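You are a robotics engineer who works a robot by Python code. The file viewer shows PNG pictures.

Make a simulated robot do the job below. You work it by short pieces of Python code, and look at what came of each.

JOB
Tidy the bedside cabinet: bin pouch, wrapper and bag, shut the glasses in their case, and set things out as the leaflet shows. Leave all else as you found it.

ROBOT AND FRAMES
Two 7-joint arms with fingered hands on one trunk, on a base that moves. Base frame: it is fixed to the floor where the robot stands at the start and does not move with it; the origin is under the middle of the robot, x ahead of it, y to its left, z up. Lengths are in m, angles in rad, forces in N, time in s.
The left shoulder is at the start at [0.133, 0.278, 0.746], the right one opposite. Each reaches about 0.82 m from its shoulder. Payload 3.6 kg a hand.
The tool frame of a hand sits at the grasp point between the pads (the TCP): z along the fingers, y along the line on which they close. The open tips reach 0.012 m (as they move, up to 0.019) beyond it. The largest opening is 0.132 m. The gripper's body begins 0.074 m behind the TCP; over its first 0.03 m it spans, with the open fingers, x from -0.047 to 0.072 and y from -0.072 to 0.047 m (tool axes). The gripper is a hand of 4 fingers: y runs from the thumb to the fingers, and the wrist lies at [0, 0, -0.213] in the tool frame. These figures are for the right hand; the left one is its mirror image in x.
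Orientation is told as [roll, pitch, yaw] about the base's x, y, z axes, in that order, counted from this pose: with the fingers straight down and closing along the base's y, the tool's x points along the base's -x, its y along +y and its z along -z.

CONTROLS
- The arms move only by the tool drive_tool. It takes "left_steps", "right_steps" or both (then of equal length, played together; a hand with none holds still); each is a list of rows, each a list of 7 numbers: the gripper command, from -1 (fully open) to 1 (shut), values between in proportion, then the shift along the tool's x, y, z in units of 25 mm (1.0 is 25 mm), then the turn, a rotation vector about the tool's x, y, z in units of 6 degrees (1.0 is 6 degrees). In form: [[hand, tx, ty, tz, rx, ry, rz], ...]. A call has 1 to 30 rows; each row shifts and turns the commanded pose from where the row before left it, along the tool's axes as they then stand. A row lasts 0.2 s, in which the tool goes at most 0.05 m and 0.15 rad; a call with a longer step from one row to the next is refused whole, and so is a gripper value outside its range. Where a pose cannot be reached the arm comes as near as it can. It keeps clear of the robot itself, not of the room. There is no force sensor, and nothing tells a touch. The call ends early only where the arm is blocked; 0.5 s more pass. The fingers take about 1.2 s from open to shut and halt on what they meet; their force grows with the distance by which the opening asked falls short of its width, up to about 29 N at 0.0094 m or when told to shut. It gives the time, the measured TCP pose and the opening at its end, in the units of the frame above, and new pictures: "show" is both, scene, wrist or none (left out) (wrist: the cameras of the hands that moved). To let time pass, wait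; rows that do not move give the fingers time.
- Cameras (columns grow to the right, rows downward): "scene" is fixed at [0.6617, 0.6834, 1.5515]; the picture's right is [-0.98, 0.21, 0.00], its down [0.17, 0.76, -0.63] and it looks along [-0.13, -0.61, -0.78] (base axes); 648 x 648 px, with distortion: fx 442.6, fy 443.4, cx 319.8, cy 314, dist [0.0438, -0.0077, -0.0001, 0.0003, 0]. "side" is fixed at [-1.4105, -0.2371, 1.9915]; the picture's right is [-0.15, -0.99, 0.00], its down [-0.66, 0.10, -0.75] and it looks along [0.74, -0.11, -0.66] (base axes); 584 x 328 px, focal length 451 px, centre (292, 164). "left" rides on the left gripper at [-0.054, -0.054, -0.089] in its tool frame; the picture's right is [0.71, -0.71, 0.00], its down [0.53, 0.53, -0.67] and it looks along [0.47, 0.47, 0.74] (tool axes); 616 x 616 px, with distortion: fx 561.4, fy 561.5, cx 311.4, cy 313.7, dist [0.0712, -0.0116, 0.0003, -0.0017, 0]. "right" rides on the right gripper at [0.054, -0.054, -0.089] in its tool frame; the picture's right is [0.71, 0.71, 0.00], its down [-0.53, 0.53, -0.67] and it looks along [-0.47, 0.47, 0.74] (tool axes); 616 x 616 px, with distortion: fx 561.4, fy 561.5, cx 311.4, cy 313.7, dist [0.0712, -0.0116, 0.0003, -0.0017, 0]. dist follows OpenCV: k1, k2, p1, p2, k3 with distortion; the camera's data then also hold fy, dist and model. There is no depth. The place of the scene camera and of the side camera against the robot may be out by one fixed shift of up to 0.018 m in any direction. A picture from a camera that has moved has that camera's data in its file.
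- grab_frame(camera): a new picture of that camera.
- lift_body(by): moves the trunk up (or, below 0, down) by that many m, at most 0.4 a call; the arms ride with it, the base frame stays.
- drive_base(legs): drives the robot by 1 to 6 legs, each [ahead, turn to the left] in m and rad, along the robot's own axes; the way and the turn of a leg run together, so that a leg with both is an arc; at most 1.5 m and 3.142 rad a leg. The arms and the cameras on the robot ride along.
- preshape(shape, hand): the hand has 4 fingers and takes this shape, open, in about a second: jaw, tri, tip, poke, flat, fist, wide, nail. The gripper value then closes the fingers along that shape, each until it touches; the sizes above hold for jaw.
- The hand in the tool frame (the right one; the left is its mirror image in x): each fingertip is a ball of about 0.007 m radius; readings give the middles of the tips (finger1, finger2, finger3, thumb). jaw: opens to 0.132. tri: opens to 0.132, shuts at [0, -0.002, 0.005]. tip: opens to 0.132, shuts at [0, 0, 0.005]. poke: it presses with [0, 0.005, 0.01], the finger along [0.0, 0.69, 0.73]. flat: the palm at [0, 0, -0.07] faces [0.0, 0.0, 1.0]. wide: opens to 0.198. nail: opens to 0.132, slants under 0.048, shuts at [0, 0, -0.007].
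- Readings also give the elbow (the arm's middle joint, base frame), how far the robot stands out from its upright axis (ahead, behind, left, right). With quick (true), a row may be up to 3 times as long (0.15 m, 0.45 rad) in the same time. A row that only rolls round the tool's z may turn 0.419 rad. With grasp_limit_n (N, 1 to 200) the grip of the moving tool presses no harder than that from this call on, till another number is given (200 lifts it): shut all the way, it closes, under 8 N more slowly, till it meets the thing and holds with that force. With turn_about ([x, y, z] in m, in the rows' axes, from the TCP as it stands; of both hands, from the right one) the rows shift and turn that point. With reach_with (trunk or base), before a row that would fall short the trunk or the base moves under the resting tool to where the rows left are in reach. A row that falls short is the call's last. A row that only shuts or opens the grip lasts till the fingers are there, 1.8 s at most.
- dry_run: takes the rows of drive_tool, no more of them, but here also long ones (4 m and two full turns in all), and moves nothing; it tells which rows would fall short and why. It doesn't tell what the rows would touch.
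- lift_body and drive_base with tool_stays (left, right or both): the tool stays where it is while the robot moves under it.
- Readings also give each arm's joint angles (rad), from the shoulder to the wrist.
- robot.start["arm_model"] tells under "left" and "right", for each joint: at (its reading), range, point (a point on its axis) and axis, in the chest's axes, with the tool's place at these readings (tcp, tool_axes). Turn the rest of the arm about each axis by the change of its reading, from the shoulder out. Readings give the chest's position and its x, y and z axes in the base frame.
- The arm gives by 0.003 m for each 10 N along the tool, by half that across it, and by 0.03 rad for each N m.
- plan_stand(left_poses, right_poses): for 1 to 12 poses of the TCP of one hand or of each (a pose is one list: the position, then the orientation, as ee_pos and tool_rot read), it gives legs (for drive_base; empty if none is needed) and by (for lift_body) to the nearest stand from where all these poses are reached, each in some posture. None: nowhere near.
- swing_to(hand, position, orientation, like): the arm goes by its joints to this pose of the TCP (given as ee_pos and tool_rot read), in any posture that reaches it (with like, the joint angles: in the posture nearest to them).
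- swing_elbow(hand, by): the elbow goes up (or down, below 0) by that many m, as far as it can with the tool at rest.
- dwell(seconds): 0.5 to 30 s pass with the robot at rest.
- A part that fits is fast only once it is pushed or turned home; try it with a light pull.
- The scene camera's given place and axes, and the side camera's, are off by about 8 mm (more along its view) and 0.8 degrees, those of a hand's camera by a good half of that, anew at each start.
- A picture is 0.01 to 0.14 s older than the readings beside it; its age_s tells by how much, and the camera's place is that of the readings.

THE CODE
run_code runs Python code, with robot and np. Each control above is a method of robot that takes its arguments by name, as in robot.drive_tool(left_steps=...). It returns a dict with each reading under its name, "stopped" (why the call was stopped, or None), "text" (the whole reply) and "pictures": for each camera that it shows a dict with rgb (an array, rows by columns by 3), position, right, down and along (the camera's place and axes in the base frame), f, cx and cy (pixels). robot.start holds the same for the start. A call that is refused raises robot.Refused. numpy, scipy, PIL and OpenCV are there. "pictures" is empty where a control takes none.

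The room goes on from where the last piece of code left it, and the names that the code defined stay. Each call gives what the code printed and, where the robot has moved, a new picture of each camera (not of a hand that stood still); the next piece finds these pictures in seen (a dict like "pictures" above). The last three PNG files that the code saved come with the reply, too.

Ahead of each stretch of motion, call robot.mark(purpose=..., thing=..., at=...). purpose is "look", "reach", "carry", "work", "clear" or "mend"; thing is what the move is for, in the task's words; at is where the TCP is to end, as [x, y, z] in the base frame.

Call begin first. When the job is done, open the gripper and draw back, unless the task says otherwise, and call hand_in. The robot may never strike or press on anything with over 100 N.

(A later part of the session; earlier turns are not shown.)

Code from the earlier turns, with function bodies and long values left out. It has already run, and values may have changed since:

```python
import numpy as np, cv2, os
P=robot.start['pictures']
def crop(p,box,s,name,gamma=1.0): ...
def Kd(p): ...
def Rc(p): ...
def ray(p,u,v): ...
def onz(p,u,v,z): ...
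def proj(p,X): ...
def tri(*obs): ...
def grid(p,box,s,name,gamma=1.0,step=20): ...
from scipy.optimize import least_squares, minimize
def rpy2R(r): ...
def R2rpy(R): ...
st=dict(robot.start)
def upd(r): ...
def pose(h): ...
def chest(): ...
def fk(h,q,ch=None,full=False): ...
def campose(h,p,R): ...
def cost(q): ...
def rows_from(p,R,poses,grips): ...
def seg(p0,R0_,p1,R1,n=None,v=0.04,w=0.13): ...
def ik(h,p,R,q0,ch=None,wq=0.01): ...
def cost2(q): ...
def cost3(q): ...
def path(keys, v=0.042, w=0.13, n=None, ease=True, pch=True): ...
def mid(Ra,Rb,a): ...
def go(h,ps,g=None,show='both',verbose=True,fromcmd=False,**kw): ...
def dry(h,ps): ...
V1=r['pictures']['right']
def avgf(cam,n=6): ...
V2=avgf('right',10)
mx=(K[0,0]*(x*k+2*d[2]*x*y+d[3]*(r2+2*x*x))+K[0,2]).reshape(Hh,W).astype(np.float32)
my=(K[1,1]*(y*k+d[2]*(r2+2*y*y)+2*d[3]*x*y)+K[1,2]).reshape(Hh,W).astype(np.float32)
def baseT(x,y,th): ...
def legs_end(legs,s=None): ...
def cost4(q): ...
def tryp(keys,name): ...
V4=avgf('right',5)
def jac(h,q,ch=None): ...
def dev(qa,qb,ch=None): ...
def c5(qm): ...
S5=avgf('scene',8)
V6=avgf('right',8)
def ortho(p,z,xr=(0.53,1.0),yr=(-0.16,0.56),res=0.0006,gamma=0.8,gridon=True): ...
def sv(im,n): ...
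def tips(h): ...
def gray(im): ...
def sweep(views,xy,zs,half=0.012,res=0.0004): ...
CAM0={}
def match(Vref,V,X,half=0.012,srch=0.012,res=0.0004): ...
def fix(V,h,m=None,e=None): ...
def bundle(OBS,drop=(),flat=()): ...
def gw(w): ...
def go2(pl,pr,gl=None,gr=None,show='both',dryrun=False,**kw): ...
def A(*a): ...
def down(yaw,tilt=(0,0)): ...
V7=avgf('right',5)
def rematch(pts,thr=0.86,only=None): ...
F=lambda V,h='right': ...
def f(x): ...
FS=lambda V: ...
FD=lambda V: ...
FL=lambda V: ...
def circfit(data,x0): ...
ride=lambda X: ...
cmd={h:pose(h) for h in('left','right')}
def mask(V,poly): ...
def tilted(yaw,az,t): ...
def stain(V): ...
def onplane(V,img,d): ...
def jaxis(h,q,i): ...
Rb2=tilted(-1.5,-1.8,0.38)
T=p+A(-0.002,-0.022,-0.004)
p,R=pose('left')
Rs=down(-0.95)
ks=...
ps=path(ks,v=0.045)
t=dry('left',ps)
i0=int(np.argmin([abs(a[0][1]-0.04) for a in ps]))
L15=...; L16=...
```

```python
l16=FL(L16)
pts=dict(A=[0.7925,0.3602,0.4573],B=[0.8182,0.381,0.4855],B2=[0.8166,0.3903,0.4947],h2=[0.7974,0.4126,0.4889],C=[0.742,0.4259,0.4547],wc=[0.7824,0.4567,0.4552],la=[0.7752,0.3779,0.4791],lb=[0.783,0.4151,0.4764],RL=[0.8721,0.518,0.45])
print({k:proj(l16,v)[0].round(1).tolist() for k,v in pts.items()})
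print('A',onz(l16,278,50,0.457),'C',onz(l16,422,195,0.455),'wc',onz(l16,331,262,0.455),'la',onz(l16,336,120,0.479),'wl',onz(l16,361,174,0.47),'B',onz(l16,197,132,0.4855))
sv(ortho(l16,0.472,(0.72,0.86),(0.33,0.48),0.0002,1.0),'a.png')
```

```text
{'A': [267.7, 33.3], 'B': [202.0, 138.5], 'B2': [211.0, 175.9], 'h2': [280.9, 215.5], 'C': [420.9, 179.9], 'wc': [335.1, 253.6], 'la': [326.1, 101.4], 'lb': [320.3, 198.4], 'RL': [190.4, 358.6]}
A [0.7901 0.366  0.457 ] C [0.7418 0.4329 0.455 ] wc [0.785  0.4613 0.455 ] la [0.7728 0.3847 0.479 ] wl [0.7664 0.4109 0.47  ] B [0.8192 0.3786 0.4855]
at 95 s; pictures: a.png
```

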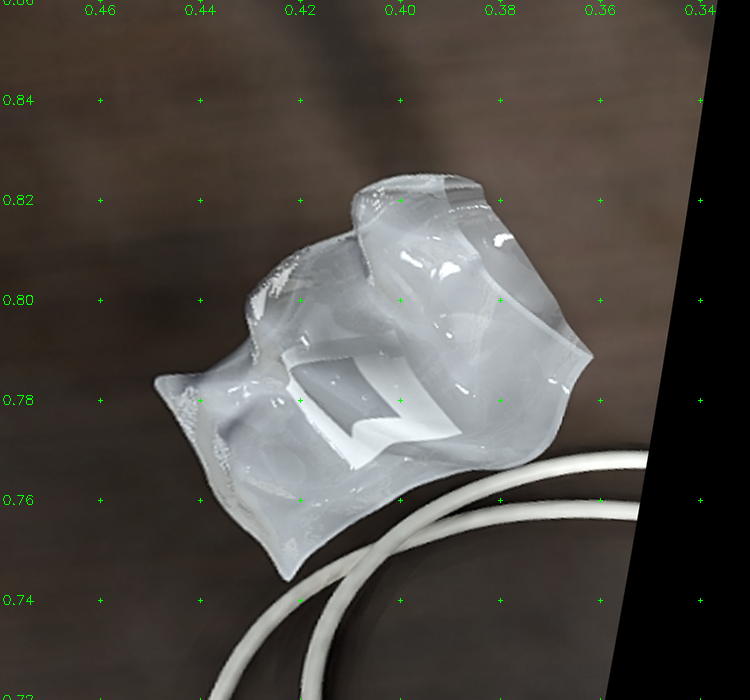

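```python
p,R=pose('left');Rg=down(-1.35);Tb=A(0.787,0.408,0.474)
ps=path([(p,R),(Tb+A(0,0,0.035),Rg),(Tb,Rg)],v=0.03,w=0.12);t=dry('left',ps);print(len(ps),t)
robot.mark(purpose='reach',thing='bag',at=Tb.tolist())
if 'short' not in t:
    r=go('left',ps,g=gw(0.096),show='wrist');print(tips('left'),r['left_elbow']);sv(r['pictures']['left']['rgb'],'a.png')
    if not r['stopped'] and np.linalg.norm(pose('left')[0]-Tb)<0.005:
        r=go('left',[(Tb,Rg)]*5,g=[gw(0.05),1,1,1,1],fromcmd=True,show='wrist');print(r['left_fingertips'])
```

```text
6 every row is in reach
left t 97.1 stopped None pos [0.7858 0.4078 0.4738] err [-0.0012 -0.0002 -0.0002] rot err [ 0.003 -0.    -0.003] w 0.0913 q [1.176, 2.171, -1.37, 2.107, -1.361, 0.855, -2.227]
[[0.7971 0.3556 0.4689]
 [0.8383 0.4191 0.4685]
 [0.7739 0.4603 0.4688]
 [0.7329 0.3953 0.4687]] [0.5974, 0.5282, 0.8692]
left t 100.0 stopped None pos [0.7862 0.4075 0.4741] err [-0.0008 -0.0005  0.0001] rot err [ 0.003 -0.    -0.003] w 0.0049 q [1.176, 2.169, -1.368, 2.107, -1.361, 0.857, -2.227]
[[-0.0129, 0.0006, 0.0069], [-0.0002, 0.0131, 0.0074], [0.013, 0.0004, 0.0067], [-0.0004, -0.0099, 0.006]]
at 100 s; pictures: scene, left, side, a.png
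```

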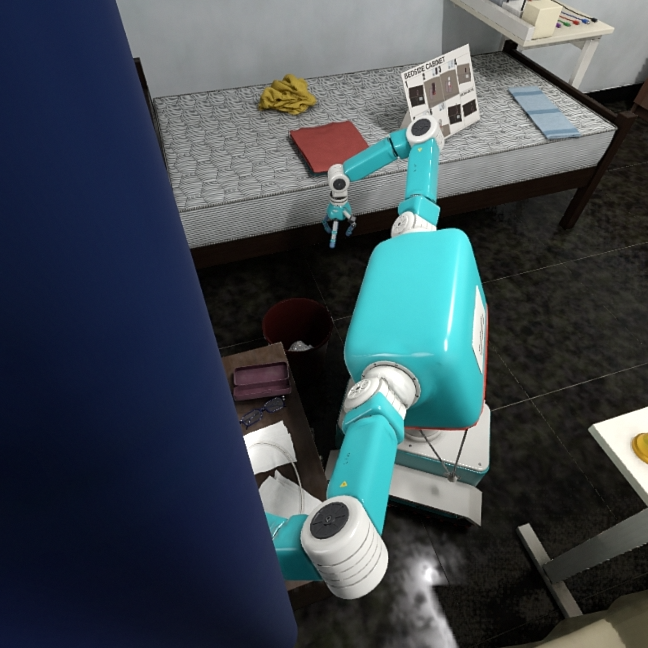

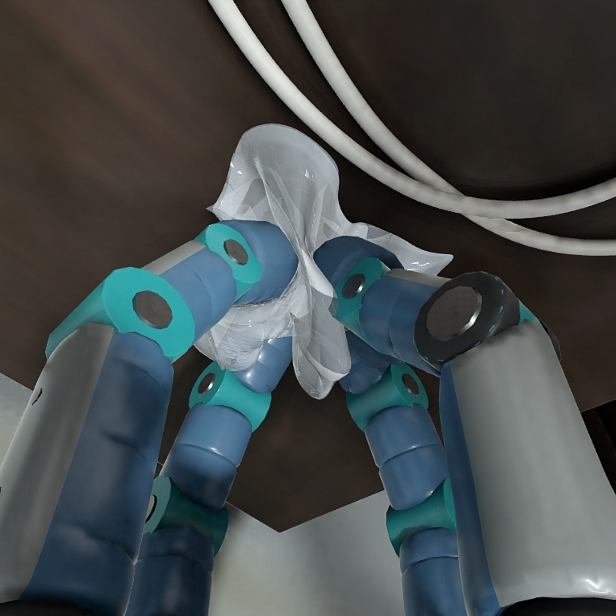

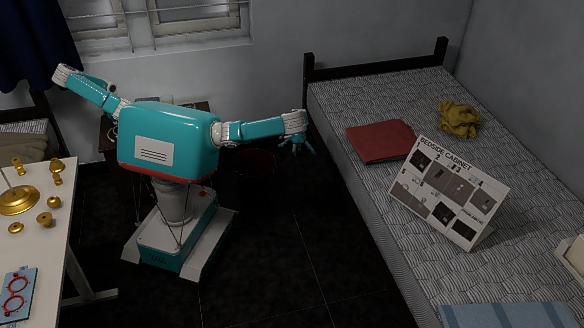

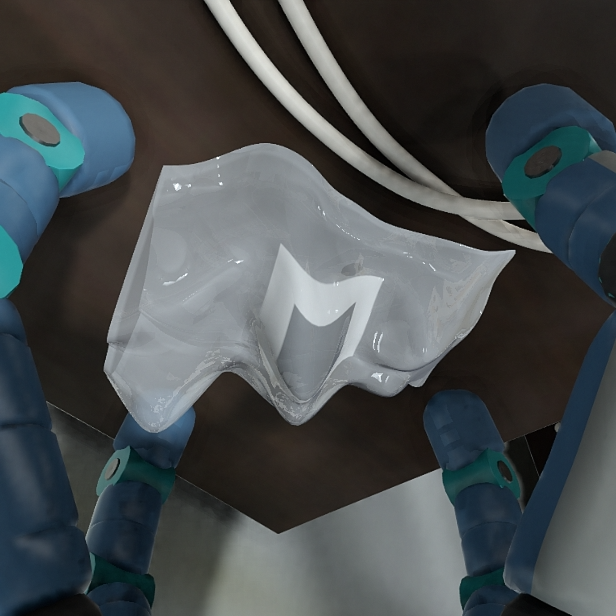

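```python
p,R=pose('left');Rb2=tilted(-1.5,-1.8,0.42)
ks=[(p,R),(A(0.783,0.403,0.56),Rg),(A(0.755,0.29,0.63),down(-1.35)),(A(0.71,0.08,0.635),tilted(-1.4,-1.7,0.15)),(A(0.625,-0.15,0.585),tilted(-1.45,-1.75,0.36)),(A(0.548,-0.29,0.47),tilted(-1.5,-1.78,0.45)),(A(0.538,-0.312,0.37),Rb2)]
ps=path(ks,v=0.043);t=dry('left',ps);print(len(ps),t)
robot.mark(purpose='carry',thing='bag',at=[0.538,-0.312,0.37])
if 'short' not in t:
    r=go('left',ps,g=1,show='wrist');print(r['left_elbow'])
```

```text
25 every row is in reach
left t 107.1 stopped None pos [ 0.539  -0.3131  0.3724] err [ 0.001  -0.0011  0.0024] rot err [-0.004 -0.001  0.003] w 0.0 q [1.648, 0.003, -1.337, 1.148, -2.091, 1.035, -1.07]
[0.6432, 0.0469, 0.6143]
at 107 s; pictures: scene, left, side
```

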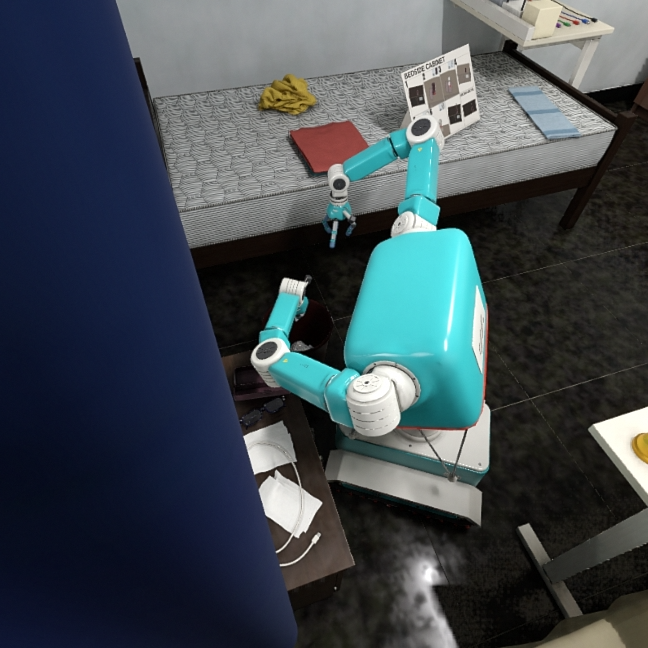

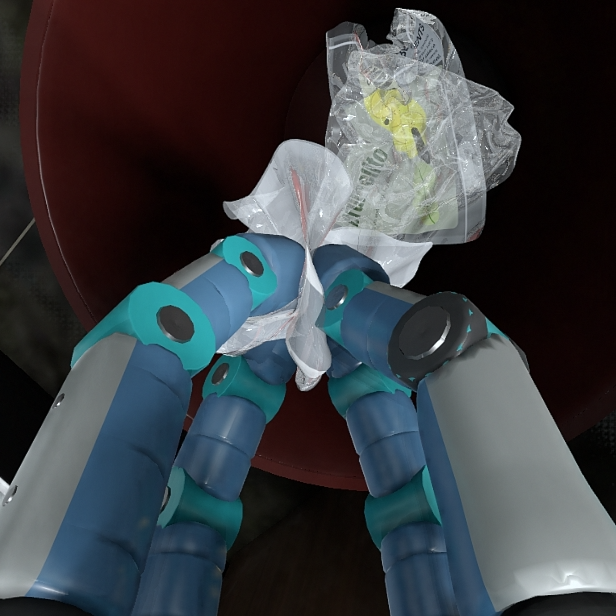

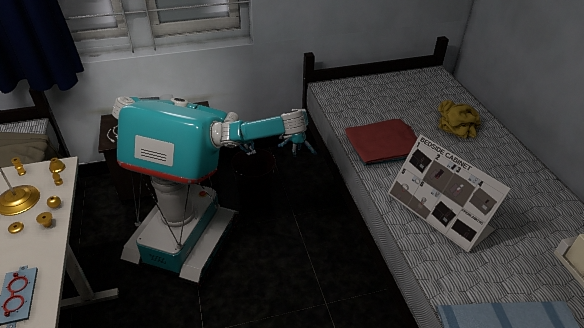

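```python
robot.mark(purpose='clear',thing='bag',at=st['left_ee_pos'])
r=go('left',[cmd['left']]*2,g=gw(0.11),fromcmd=True,show='wrist');L17=avgf('left',2)
grid(L15,(100,0,580,400),2.8,'a.png',0.8)
```

```text
left t 108.7 stopped None pos [ 0.539  -0.313   0.3729] err [ 0.001  -0.001   0.0029] rot err [-0.004  0.001  0.005] w 0.1097 q [1.648, 0.005, -1.337, 1.15, -2.093, 1.035, -1.068]
at 109 s; pictures: scene, left, side, a.png
```

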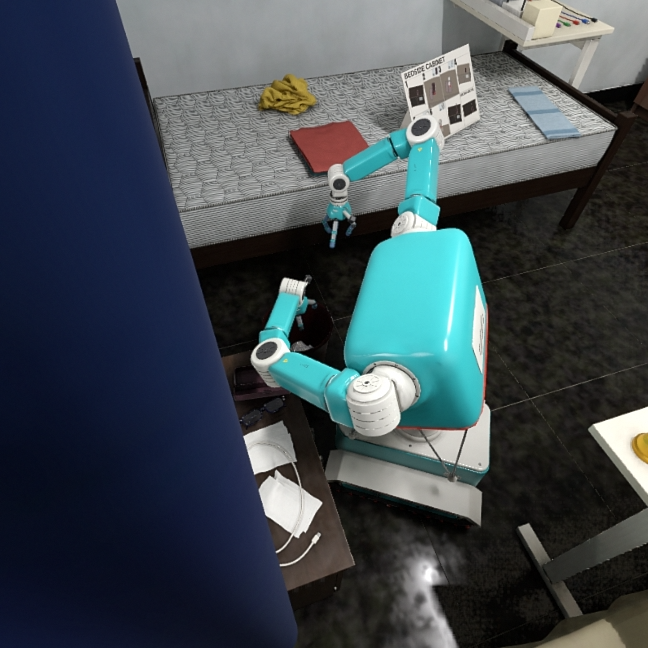

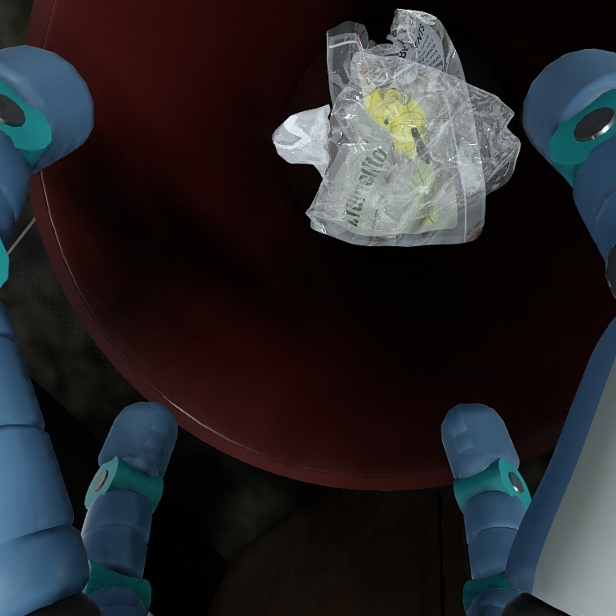

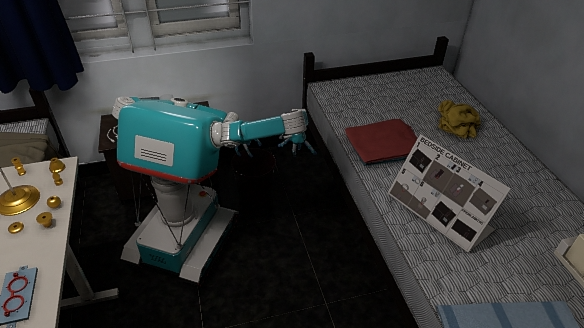

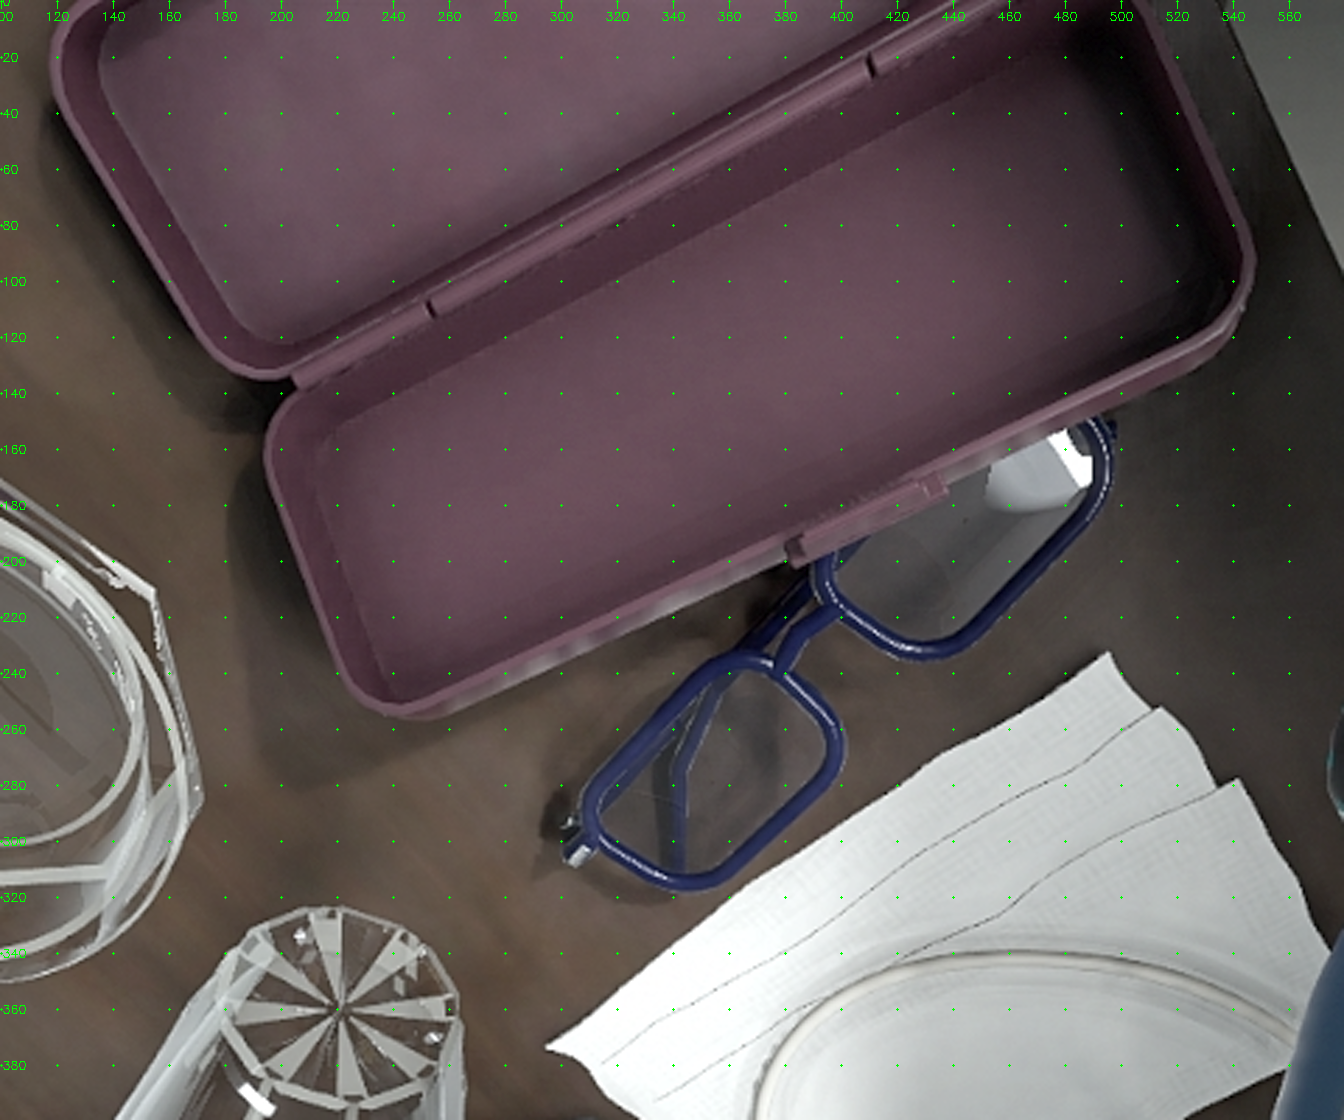

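```python
grid(V6,(0,0,200,290),4.5,'a.png',0.6,10)
grid(V7,(60,240,330,470),4.5,'b.png',0.6,10)
grid(V4,(225,155,435,340),6,'c.png',0.6,10)
```

```text
at 109 s; pictures: a.png, b.png, c.png
```

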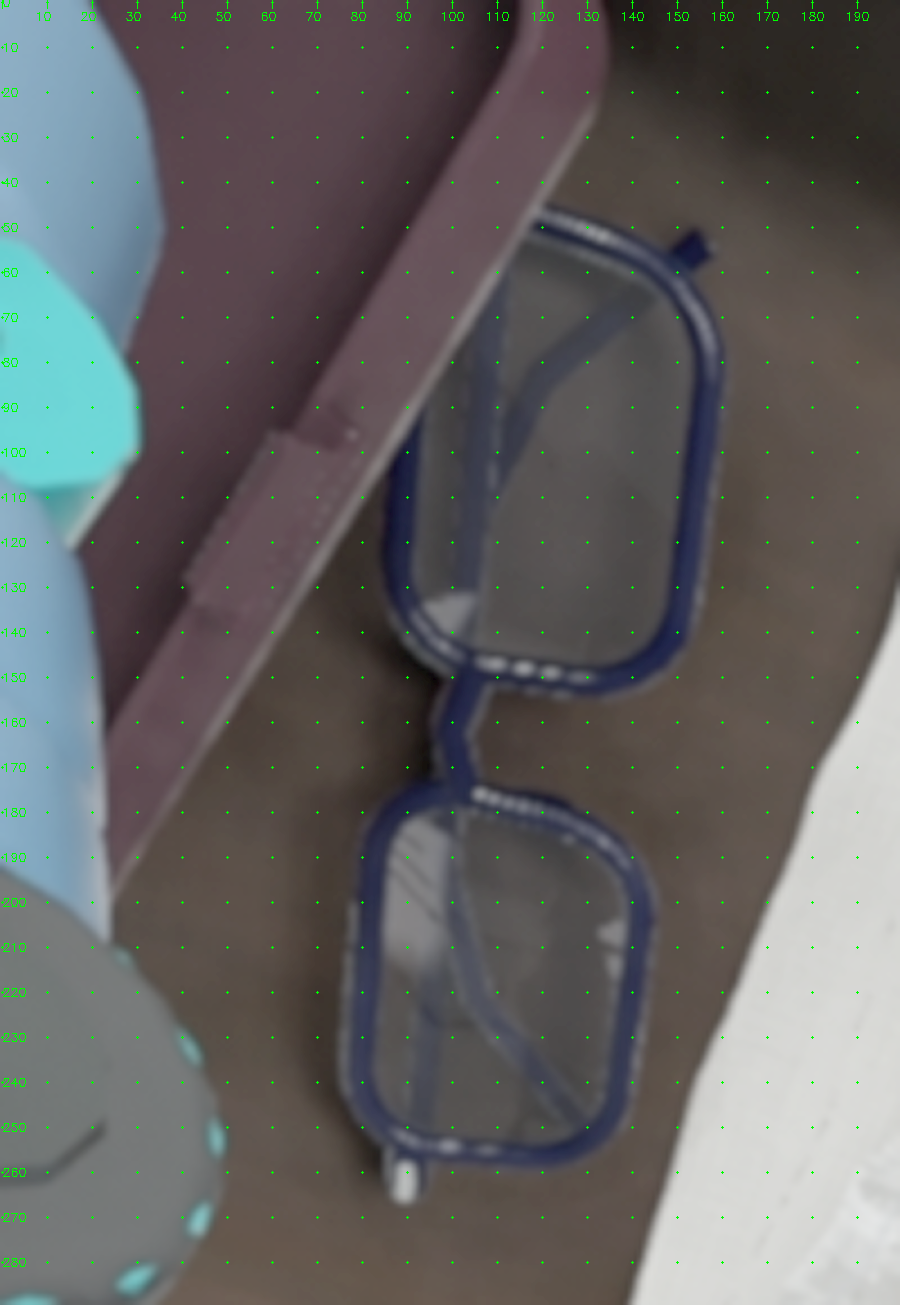

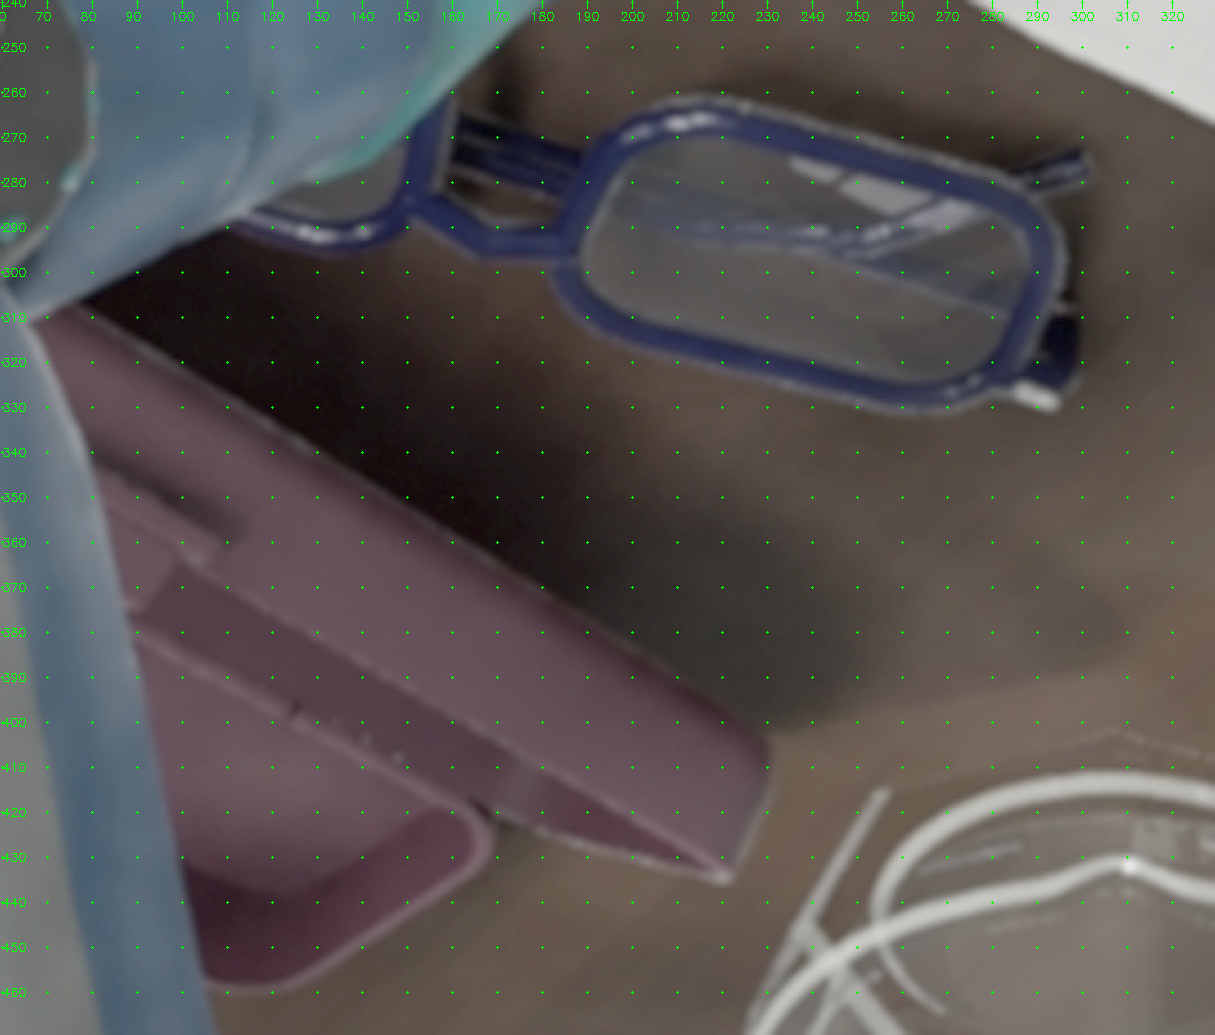

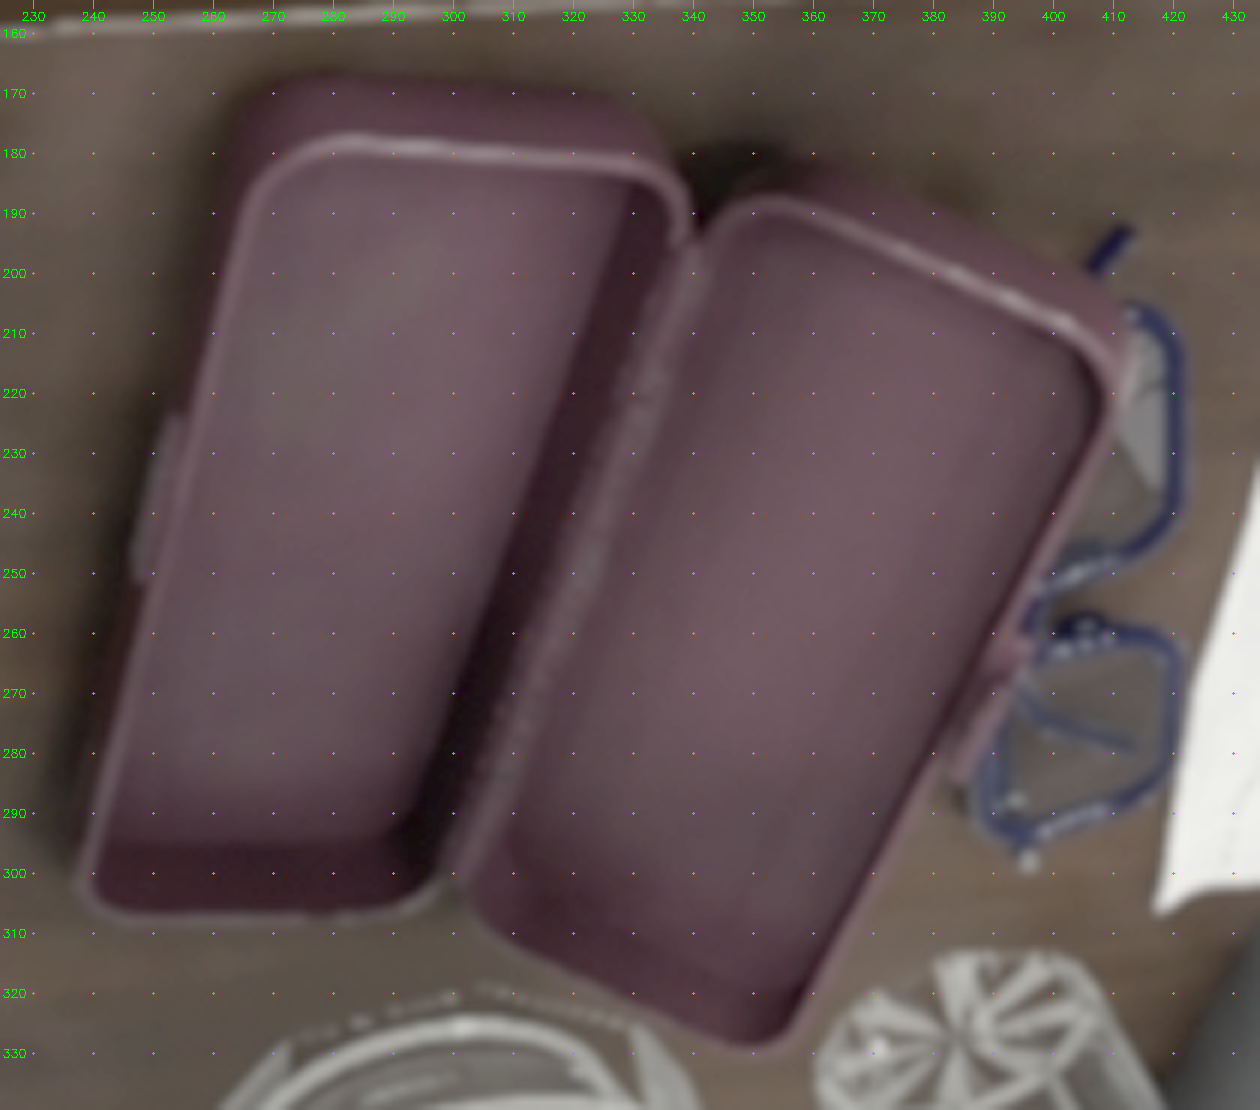

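```python
v1,v4,v6,v7,l15=F(V1),F(V4),F(V6),F(V7),FL(L15)
def sdf(x,y,L,W,rc):
    qx,qy=np.abs(x)-L/2+rc,np.abs(y)-W/2+rc
    return np.hypot(np.maximum(qx,0),np.maximum(qy,0))+np.minimum(np.maximum(qx,qy),0)-rc
base_pts=[(v4,[(282,178),(305,180),(328,182),(336,186),(338,192),(270,183),(263,197),(256,228),(248,262),(239,298),(242,306),(265,307.5),(290,306.5)]),
(v1,[(476,125),(505,130),(533,137),(541,143),(460,129),(440,157),(400,207),(381,232),(392,238),(430,242)]),
(l15,[(120,22),(124,37),(150,80),(176,122),(190,133),(128,3)]),(v7,[(166,424),(167,430),(140,449),(118,459)])]
lid_pts=[(v4,[(353,188.5),(345,192),(380,198),(403,209),(410,220),(398,250),(375,291),(358,322),(350,329),(330,321),(308,310)]),
(v1,[(556,146),(580,157),(610,182),(448,245),(470,264),(496,281),(520,268),(600,219)]),
(l15,[(196,163),(198,150),(210,207),(222,244),(242,255),(300,229),(360,201),(470,152),(530,119),(545,95),(528,52),(510,8)]),(v7,[(221,434),(195,429),(180,410),(130,378)]),(v6,[(119,5),(114,17),(90,56),(50,120)])]
def planehit(C,u,v,o,n):
    a,r=ray(C,u,v);return a+r*((o-a)@n)/(r@n)
def caseframes(x):
    cx,cy,psi,h,L,W,rc,th,gap=x
    ex=A(np.cos(psi),np.sin(psi),0);ey=A(-np.sin(psi),np.cos(psi),0);c=A(cx,cy,h);H=c+ey*(W/2+gap)
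    el=-ey*np.cos(th)+A(0,0,1)*np.sin(th);return c,ex,ey,H,el,H+el*(W/2+gap)
def f(x):
    c,ex,ey,H,el,cl=caseframes(x);r=[]
    for C,pts in base_pts:
        for u,v in pts: d=onz(C,u,v,c[2])-c;r.append(sdf(d@ex,d@ey,*x[4:7]))
    n=np.cross(ex,el)
    for C,pts in lid_pts:
        for u,v in pts: d=planehit(C,u,v,cl,n)-cl;w=abs(ray(C,u,v)[1]@n);r.append(sdf(d@ex,d@el,*x[4:7])*min(1,w*1.5))
    return np.array(r)
s=least_squares(f,[0.69,-0.02,0,0.47,0.15,0.058,0.01,2.6,0.001],x_scale=0.01,loss='soft_l1',f_scale=0.001);CASE=s.x;print(s.x,np.degrees(s.x[[2,7]]),np.abs(s.fun).max(),s.fun.std())
print(caseframes(CASE))
for nm,ob in dict(hinge_rear=[(l15,306,304),(v7,290,327.5),(v6,89.5,262),(v4,396,298)],bridge=[(l15,385,224),(v6,100,162),(v7,167,293)],tip_rear=[(l15,342,312),(v6,130,252),(v7,300,276),(v4,413,279)],tip_front=[(v6,155,53),(v4,412,193),(l15,498,151)],br_r=[(l15,378,240),(v6,103,177),(v7,186,294)],br_f=[(l15,398,218),(v6,105,148),(v7,150,284)],latch_a=[(l15,383,198),(v6,42,130),(v4,384,285)],latch_b=[(l15,434,172),(v6,60,96),(v4,392,262)]).items():
    X,e=tri(*ob);print(nm,X,np.round(e,4))
```

```text
[ 0.6833 -0.0241 -0.0455  0.4701  0.1505  0.0591  0.0123  2.5601  0.0019] [ -2.6043 146.6825] 0.0032766540086029763 0.0011169351105827336
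(array([ 0.6833, -0.0241,  0.4701]), array([ 0.999 , -0.0454,  0.    ]), array([0.0454, 0.999 , 0.    ]), array([0.6847, 0.0073, 0.4701]), array([0.038 , 0.8348, 0.5493]), array([0.6859, 0.0335, 0.4874]))
hinge_rear [0.7538 0.1077 0.4682] [0.0006 0.0005 0.0007 0.001 ]
bridge [0.6941 0.0856 0.4717] [0.0004 0.0005 0.0006]
tip_rear [0.7416 0.1275 0.4543] [0.0017 0.0004 0.0006 0.001 ]
tip_front [0.631  0.0839 0.4532] [0.0003 0.001  0.0008]
br_r [0.7008 0.0912 0.4717] [0.0005 0.0002 0.0006]
br_f [0.6859 0.0849 0.4722] [0.0014 0.0002 0.0014]
latch_a [0.6851 0.0579 0.5098] [0.0024 0.0018 0.0014]
latch_b [0.6641 0.059  0.5052] [0.003  0.0029 0.0019]
at 109 s; pictures: none, as the robot has not moved
```

```python
def toolhit(h,uv,axis,val):
    o,M=CAM0[h];c=dict(P[h]);c.update(position=o,right=M[:,0],down=M[:,1],along=M[:,2]);c=fix(c,h)
    a,r=ray(c,*uv);return (a+r*(val-a[axis])/r[axis]).round(4)
print('right tip r=.034',toolhit('right',(166,199),0,0.008),toolhit('right',(22,237),0,0.011))
print('right tip r=.010',toolhit('right',(272,275),0,0.008),toolhit('right',(161,291),0,0.011))
print('left jaw r=.048',toolhit('left',(519,175),0,-0.008),toolhit('left',(625,262),0,-0.011))
print('left jaw r=.040',toolhit('left',(475,203),0,-0.008),toolhit('left',(598,255),0,-0.011))
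print('left jaw r=.010',toolhit('left',(352,285),0,-0.008),toolhit('left',(456,308),0,-0.011))
ims_=[ortho(V,0.470,(0.61,0.79),(0.03,0.16),0.00025,0.7) for V in(v6,l15,FS(S5))]
sv(np.hstack(ims_),'a.png')
```

```text
right tip r=.034 [ 0.008  -0.0398 -0.015 ] [ 0.011  -0.0534 -0.0422]
right tip r=.010 [ 0.008  -0.0182 -0.0143] [ 0.011  -0.0379 -0.0376]
left jaw r=.048 [-0.008  -0.0519 -0.0156] [-0.011  -0.057  -0.0453]
left jaw r=.040 [-0.008  -0.0445 -0.0147] [-0.011  -0.0553 -0.0424]
left jaw r=.010 [-0.008  -0.0185 -0.0123] [-0.011  -0.0381 -0.0371]
at 109 s; pictures: a.png
```

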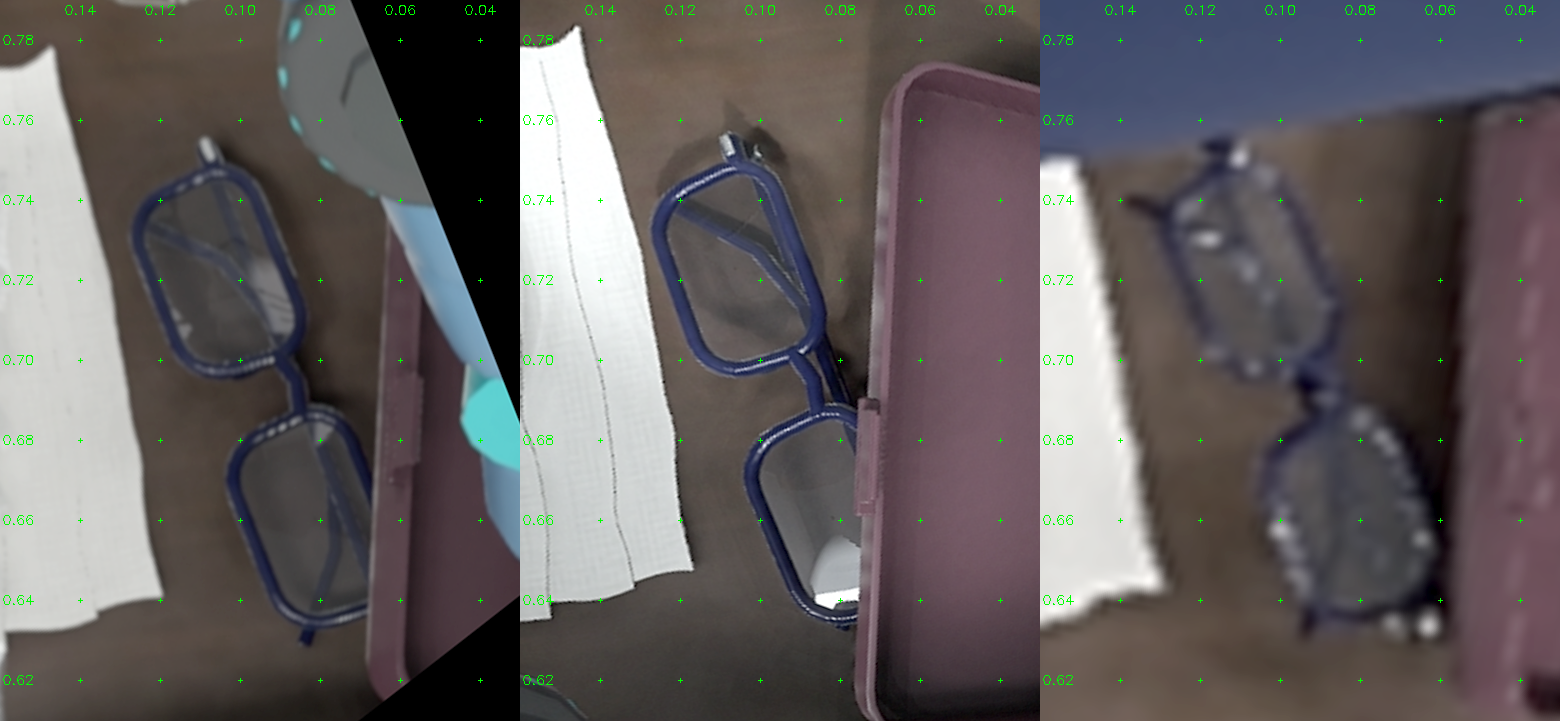

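```python
legs3=[[0.045,0.5]];be=legs_end(legs3);print(be)
b0t,b0R=baseT(*st['robot x, y, heading']);b1t,b1R=baseT(*be)
Lw=(A(0.665,0.16,0.605),down(-2.0));Lpre=(b0t+b0R@b1R.T@(Lw[0]-b1t),b0R@b1R.T@Lw[1]);print(Lpre[0],R2rpy(Lpre[1]))
p,R=pose('left')
ps=path([(p,R),(A(0.548,-0.275,0.50),tilted(-1.75,-1.78,0.42)),(A(0.59,-0.14,0.59),tilted(-2.2,-1.75,0.2)),Lpre],w=0.14);t=dry('left',ps);print(len(ps),t)
robot.mark(purpose='reach',thing='glasses',at=Lw[0].tolist())
if 'short' not in t:
    r=go('left',ps,g=gw(0.11),show='none');print(r['left_elbow'])
    print('ride: left elbow',b1t+b1R@b0R.T@(np.array(st['left_elbow'])-b0t),'right',b1t+b1R@b0R.T@(np.array(st['right_ee_pos'])-b0t))
    if not r['stopped'] and np.linalg.norm(pose('left')[0]-Lpre[0])<0.01:
        r=upd(robot.drive_base(legs=legs3));print(r['text'])
        cmd={h:pose(h) for h in('left','right')}
```

```text
(np.float64(0.26562013970318177), np.float64(0.07790788366768064), 0.026000000000000023)
[ 0.612  -0.0316  0.605 ] [ 0.   0.  -2.5]
11 every row is in reach
left t 111.5 stopped None pos [ 0.6137 -0.0314  0.6041] err [ 0.0017  0.0002 -0.0009] rot err [-0.001  0.001 -0.003] w 0.1097 q [1.946, 0.777, -1.075, 2.147, -1.421, 1.728, -1.784]
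[0.7779, 0.2034, 0.7695]
ride: left elbow [0.6979 0.4458 0.7695] right [ 0.6724 -0.4237  0.4995]
time_s: 113.6
left_ee_pos: [0.6692, 0.1336, 0.6046]
left_tool_rot: [0.0, 0.001, -2.01]
left_grip_width: 0.1097
left_shape: jaw
left_fingertips: [[-0.0624, 0.0006, 0.0053], [0.0009, 0.062, 0.0055], [0.0618, 0.0001, 0.0052], [-0.0003, -0.0626, 0.005]]
left_joint angles: [1.946, 0.778, -1.073, 2.149, -1.419, 1.728, -1.784]
left_elbow: [0.7033, 0.4146, 0.7701]
right_ee_pos: [0.6701, -0.4505, 0.4988]
right_tool_rot: [-0.05, 0.007, -1.563]
right_grip_width: 0.0519
right_shape: tip
right_fingertips: [[0.0929, 0.0, -0.0065], [0.0008, 0.0317, 0.0053], [-0.0962, 0.0002, -0.0098], [0.0, -0.0315, 0.0053]]
right_joint angles: [1.115, 2.082, -1.108, 2.068, 1.829, -1.065, 0.33]
right_elbow: [0.4363, -0.5128, 0.8577]
trunk travel left (down, up): [-0.02, 0.655]
robot x, y, heading: [0.271, 0.0515, 0.022]
stands out: [0.503, 0.261, 0.418, 0.638]
chest position: [0.3628, 0.0549, 0.7439]
chest axes: [[0.8981, 0.017, -0.4395], [-0.0188, 0.9998, 0.0001], [0.4395, 0.0082, 0.8982]]
at 114 s; pictures: scene, right, left, side
```

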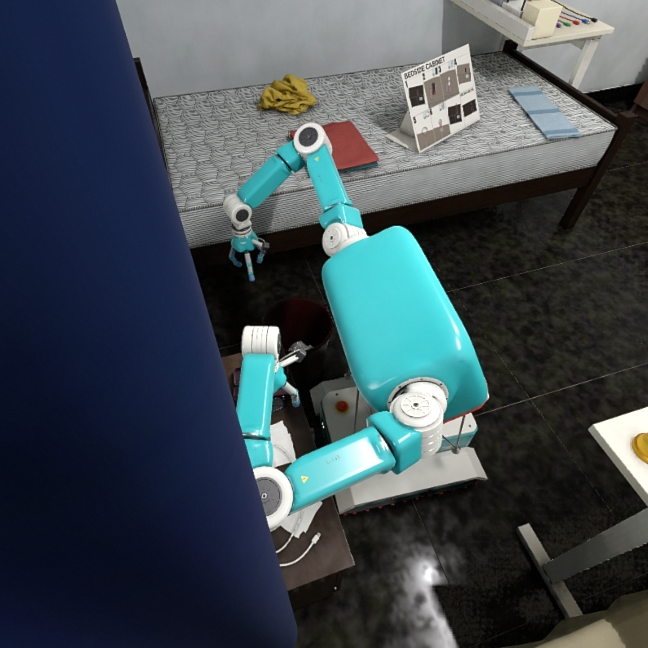

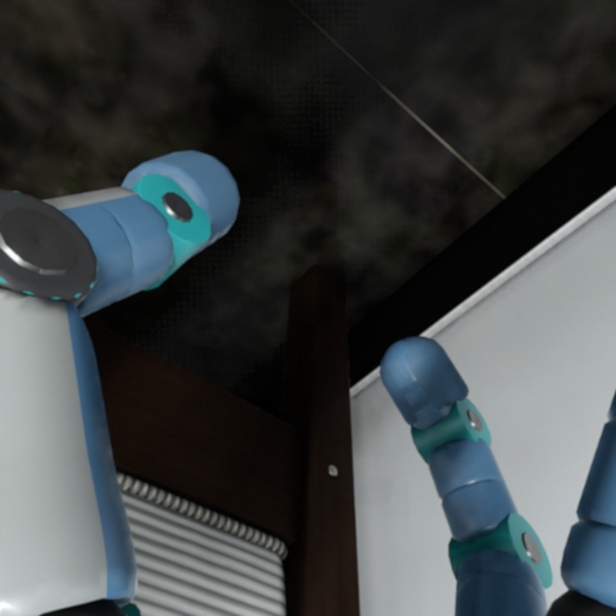

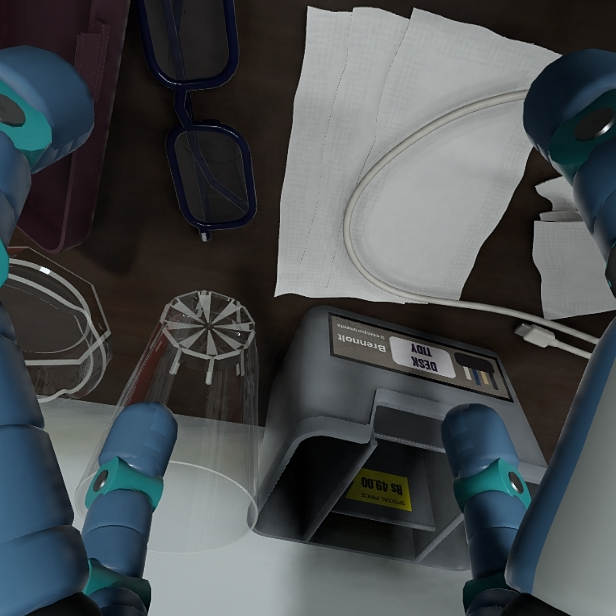

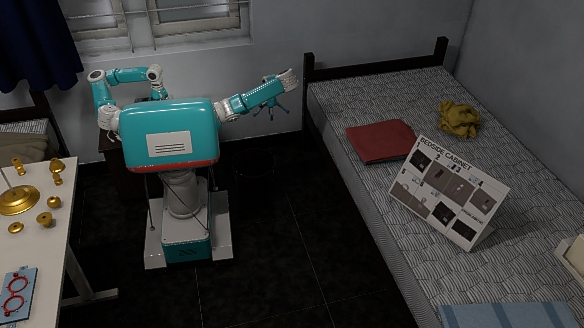

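```python
L18=avgf('left',4);l18=FL(L18)
print(proj(l18,[[0.8229,0.1241,0.453],[0.7538,0.1077,0.4682],[0.6941,0.0856,0.4717],[0.7866,0.1503,0.4535],[0.643,0.1233,0.4528]]).round(1),'seen (209,326) (205,236) (180,105) (275,296) (307,7)')
raw=cv2.remap(V2['f32'],mx,my,cv2.INTER_CUBIC)
sub=raw[1010:1340,1540:2060];g_=sub.mean(2)
prof=g_[90:120].mean(0);prof2=g_[:,100:200].mean(1)
def edges(pf):
    lo,hi=np.median(pf[len(pf)//3:2*len(pf)//3]),np.percentile(pf,92);m=(lo+hi)/2;i=np.where(pf<m)[0];a,b=i[0],i[-1]
    return a-(m-pf[a])/(pf[a-1]-pf[a]),b+(m-pf[b])/(pf[b+1]-pf[b])
ex_,ey_=edges(prof),edges(prof2);print(ex_,ey_,0.618/(ex_[1]-ex_[0]),0.3284/(ey_[1]-ey_[0]))
im=np.clip((sub-18)/(60-18),0,1)**0.8*255
im=np.ascontiguousarray(cv2.resize(im,None,fx=2.6,fy=2.6,interpolation=cv2.INTER_CUBIC).clip(0,255).astype(np.uint8))
for d_ in np.arange(0.12,0.28,0.02):
    X=int((ex_[1]-d_/0.618*(ex_[1]-ex_[0])+.5)*2.6);cv2.line(im,(X,95),(X,130),(255,0,0),1);cv2.putText(im,'%d'%round(d_*1000),(X-14,88),0,0.45,(255,0,0),1)
for d_ in np.arange(0,0.33,0.02):
    Y=int((ey_[1]-d_/0.3284*(ey_[1]-ey_[0])+.5)*2.6);cv2.line(im,(1120,Y),(1150,Y),(0,255,0),1);cv2.putText(im,'%d'%round(d_*1000),(1155,Y+4),0,0.45,(0,255,0),1)
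sv(im,'a.png')
fx=lambda u:(ex_[1]-u)/(ex_[1]-ex_[0])*0.618;fy=lambda v:(ey_[1]-v)/(ey_[1]-ey_[0])*0.3284
red=sub[...,0]-sub[...,1];w=np.clip(red-np.median(red[90:260,60:250])-1.5,0,None);w[:165]=0;w[int(ey_[1]):]=0;w[:,:280]=0;w[:,420:]=0
yy,xx=np.mgrid[:w.shape[0],:w.shape[1]];print('case',fx((w*xx).sum()/w.sum()),fy((w*yy).sum()/w.sum()))
w=np.clip(g_-np.median(g_[90:260,60:250])-4,0,None);w[:85]=0;w[150:]=0;w[:,:310]=0;w[:,390:]=0;print('tumbler',fx((w*xx).sum()/w.sum()),fy((w*yy).sum()/w.sum()))
```

```text
[[209.1 324.6]
 [203.  238.2]
 [178.6 108.9]
 [269.9 292. ]
 [310.6  -3.4]] seen (209,326) (205,236) (180,105) (275,296) (307,7)
(np.float64(37.41314834356308), np.float64(480.68275648355484)) (np.float64(42.2789021730423), np.float64(280.7943066954613)) 0.001394185364056869 0.0013768502737068812
case 0.18828507645208004 0.08924609366179755
tumbler 0.19484871019539904 0.24399936078461898
at 114 s; pictures: a.png
```

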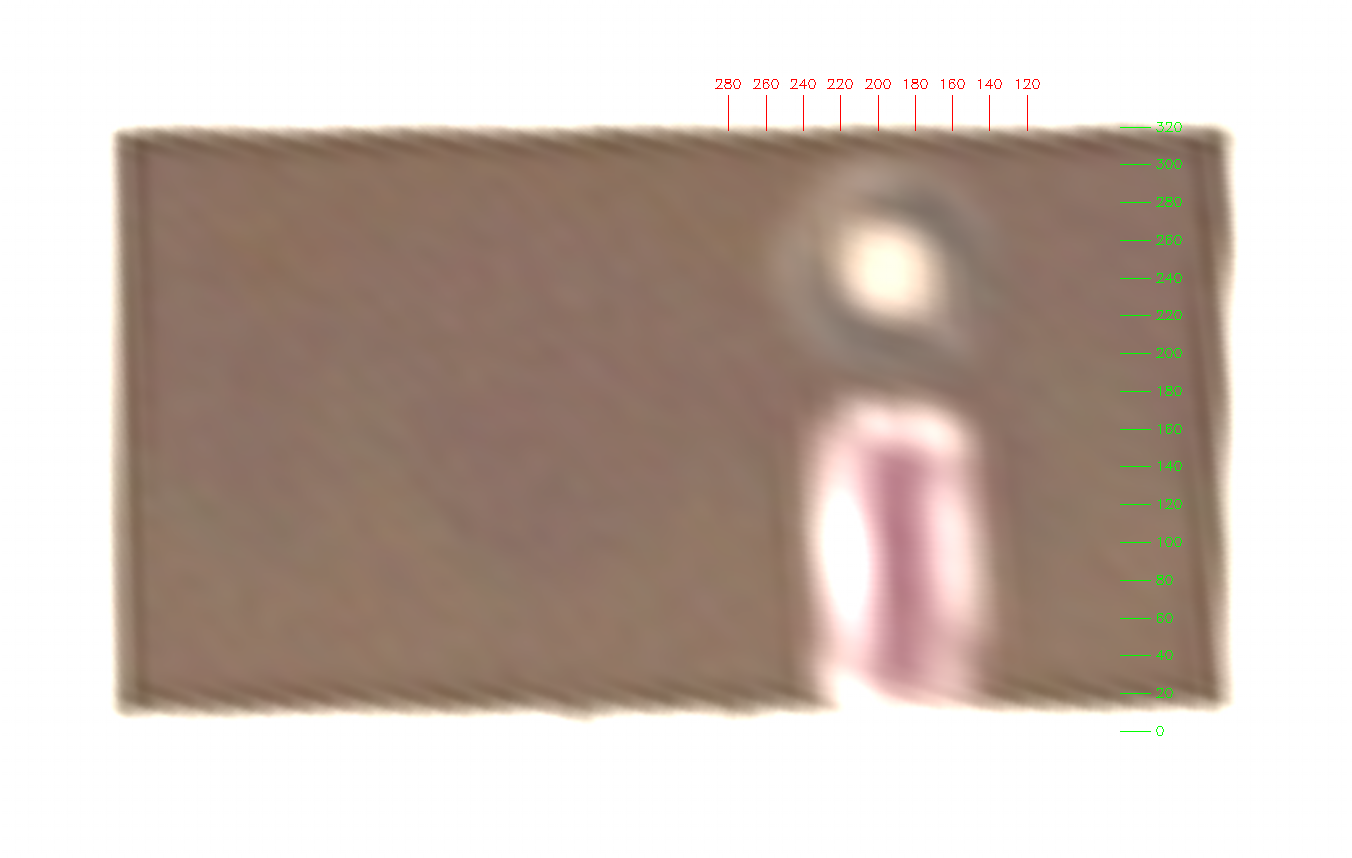

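```python
FR=A(0.612,-0.1315,0.45);eD=A(0.9943,0.1063,0);eL=A(-0.1063,0.9943,0);YAWC=np.arctan2(eD[1],eD[0])
CASE_T=FR+0.187*eL+0.089*eD;DISH_T=FR+0.195*eL+0.244*eD;print(CASE_T,DISH_T,YAWC)
c,ex,ey,H,el,cl=caseframes(CASE)
Tw=c+ex*0.037-ey*CASE[5]/2;Tw[2]=0.468;Rwall=down(CASE[2]-np.pi/4);print(Tw)
p,R=pose('right')
ps=path([(p,R),(A(0.70,-0.25,0.54),mid(R,Rwall,0.5)),(A(0.718,-0.085,0.535),Rwall),(Tw+A(0,0,0.035),Rwall)]);t=dry('right',ps+[(Tw,Rwall)]);print(len(ps),t)
robot.mark(purpose='reach',thing='case',at=Tw.tolist())
if 'short' not in t:
    upd(robot.preshape(shape='jaw',hand='right'))
    r=go('right',ps,g=np.linspace(-0.8,gw(0.036),len(ps)-3).tolist()+[gw(0.036)]*3,show='none');print(r['right_elbow'],tips('right'));V12=avgf('right',3)
    v=F(V12);im=V12['rgb'].copy();im=(255*(im/255.)**0.7).astype(np.uint8)
    def rim(x,n=80,lid=False):
        c,ex,ey,H,el,cl=caseframes(x);L,W,rc=x[4:7];o=[]
        for sx,sy,a0 in((1,1,0),(-1,1,90),(-1,-1,180),(1,-1,270)):
            for a in np.radians(np.linspace(a0,a0+90,7)): o.append((sx*(L/2-rc)+rc*np.cos(a),sy*(W/2-rc)+rc*np.sin(a)))
        o=np.array(o+o[:1]);o=np.concatenate([np.linspace(o[i],o[i+1],4) for i in range(len(o)-1)])
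        return (cl+o[:,:1]*ex+o[:,1:]*el) if lid else (c+o[:,:1]*ex+o[:,1:]*ey)
    def draw(im,V,X,col=(0,255,0),s=1):
        X=X[(X-V['position'])@V['along']>0.03];uv=(proj(V,X)+.5)*s;cv2.polylines(im,[np.int32(np.clip(uv,-3000,3000))],False,col,1)
    im=cv2.resize(im,None,fx=2,fy=2);draw(im,v,rim(CASE),s=2);draw(im,v,rim(CASE,lid=True),s=2);sv(im,'a.png')
```

```text
[0.6806 0.0639 0.45  ] [0.8339 0.0883 0.45  ] 0.10650484305164726
[ 0.7189 -0.0553  0.468 ]
11 every row is in reach
right t 117.1 stopped None pos [ 0.7164 -0.0567  0.5023] err [-0.0025 -0.0014 -0.0007] rot err [ 0.     0.001 -0.002] w 0.0348 q [1.628, 0.855, -1.084, 2.114, 1.422, -1.698, 0.86]
[0.6959, -0.3421, 0.6869] [[ 0.7002 -0.0387  0.4965]
 [ 0.7337 -0.041   0.497 ]
 [ 0.7327 -0.075   0.4974]
 [ 0.6985 -0.0732  0.4973]]
at 117 s; pictures: scene, right, side, a.png
```

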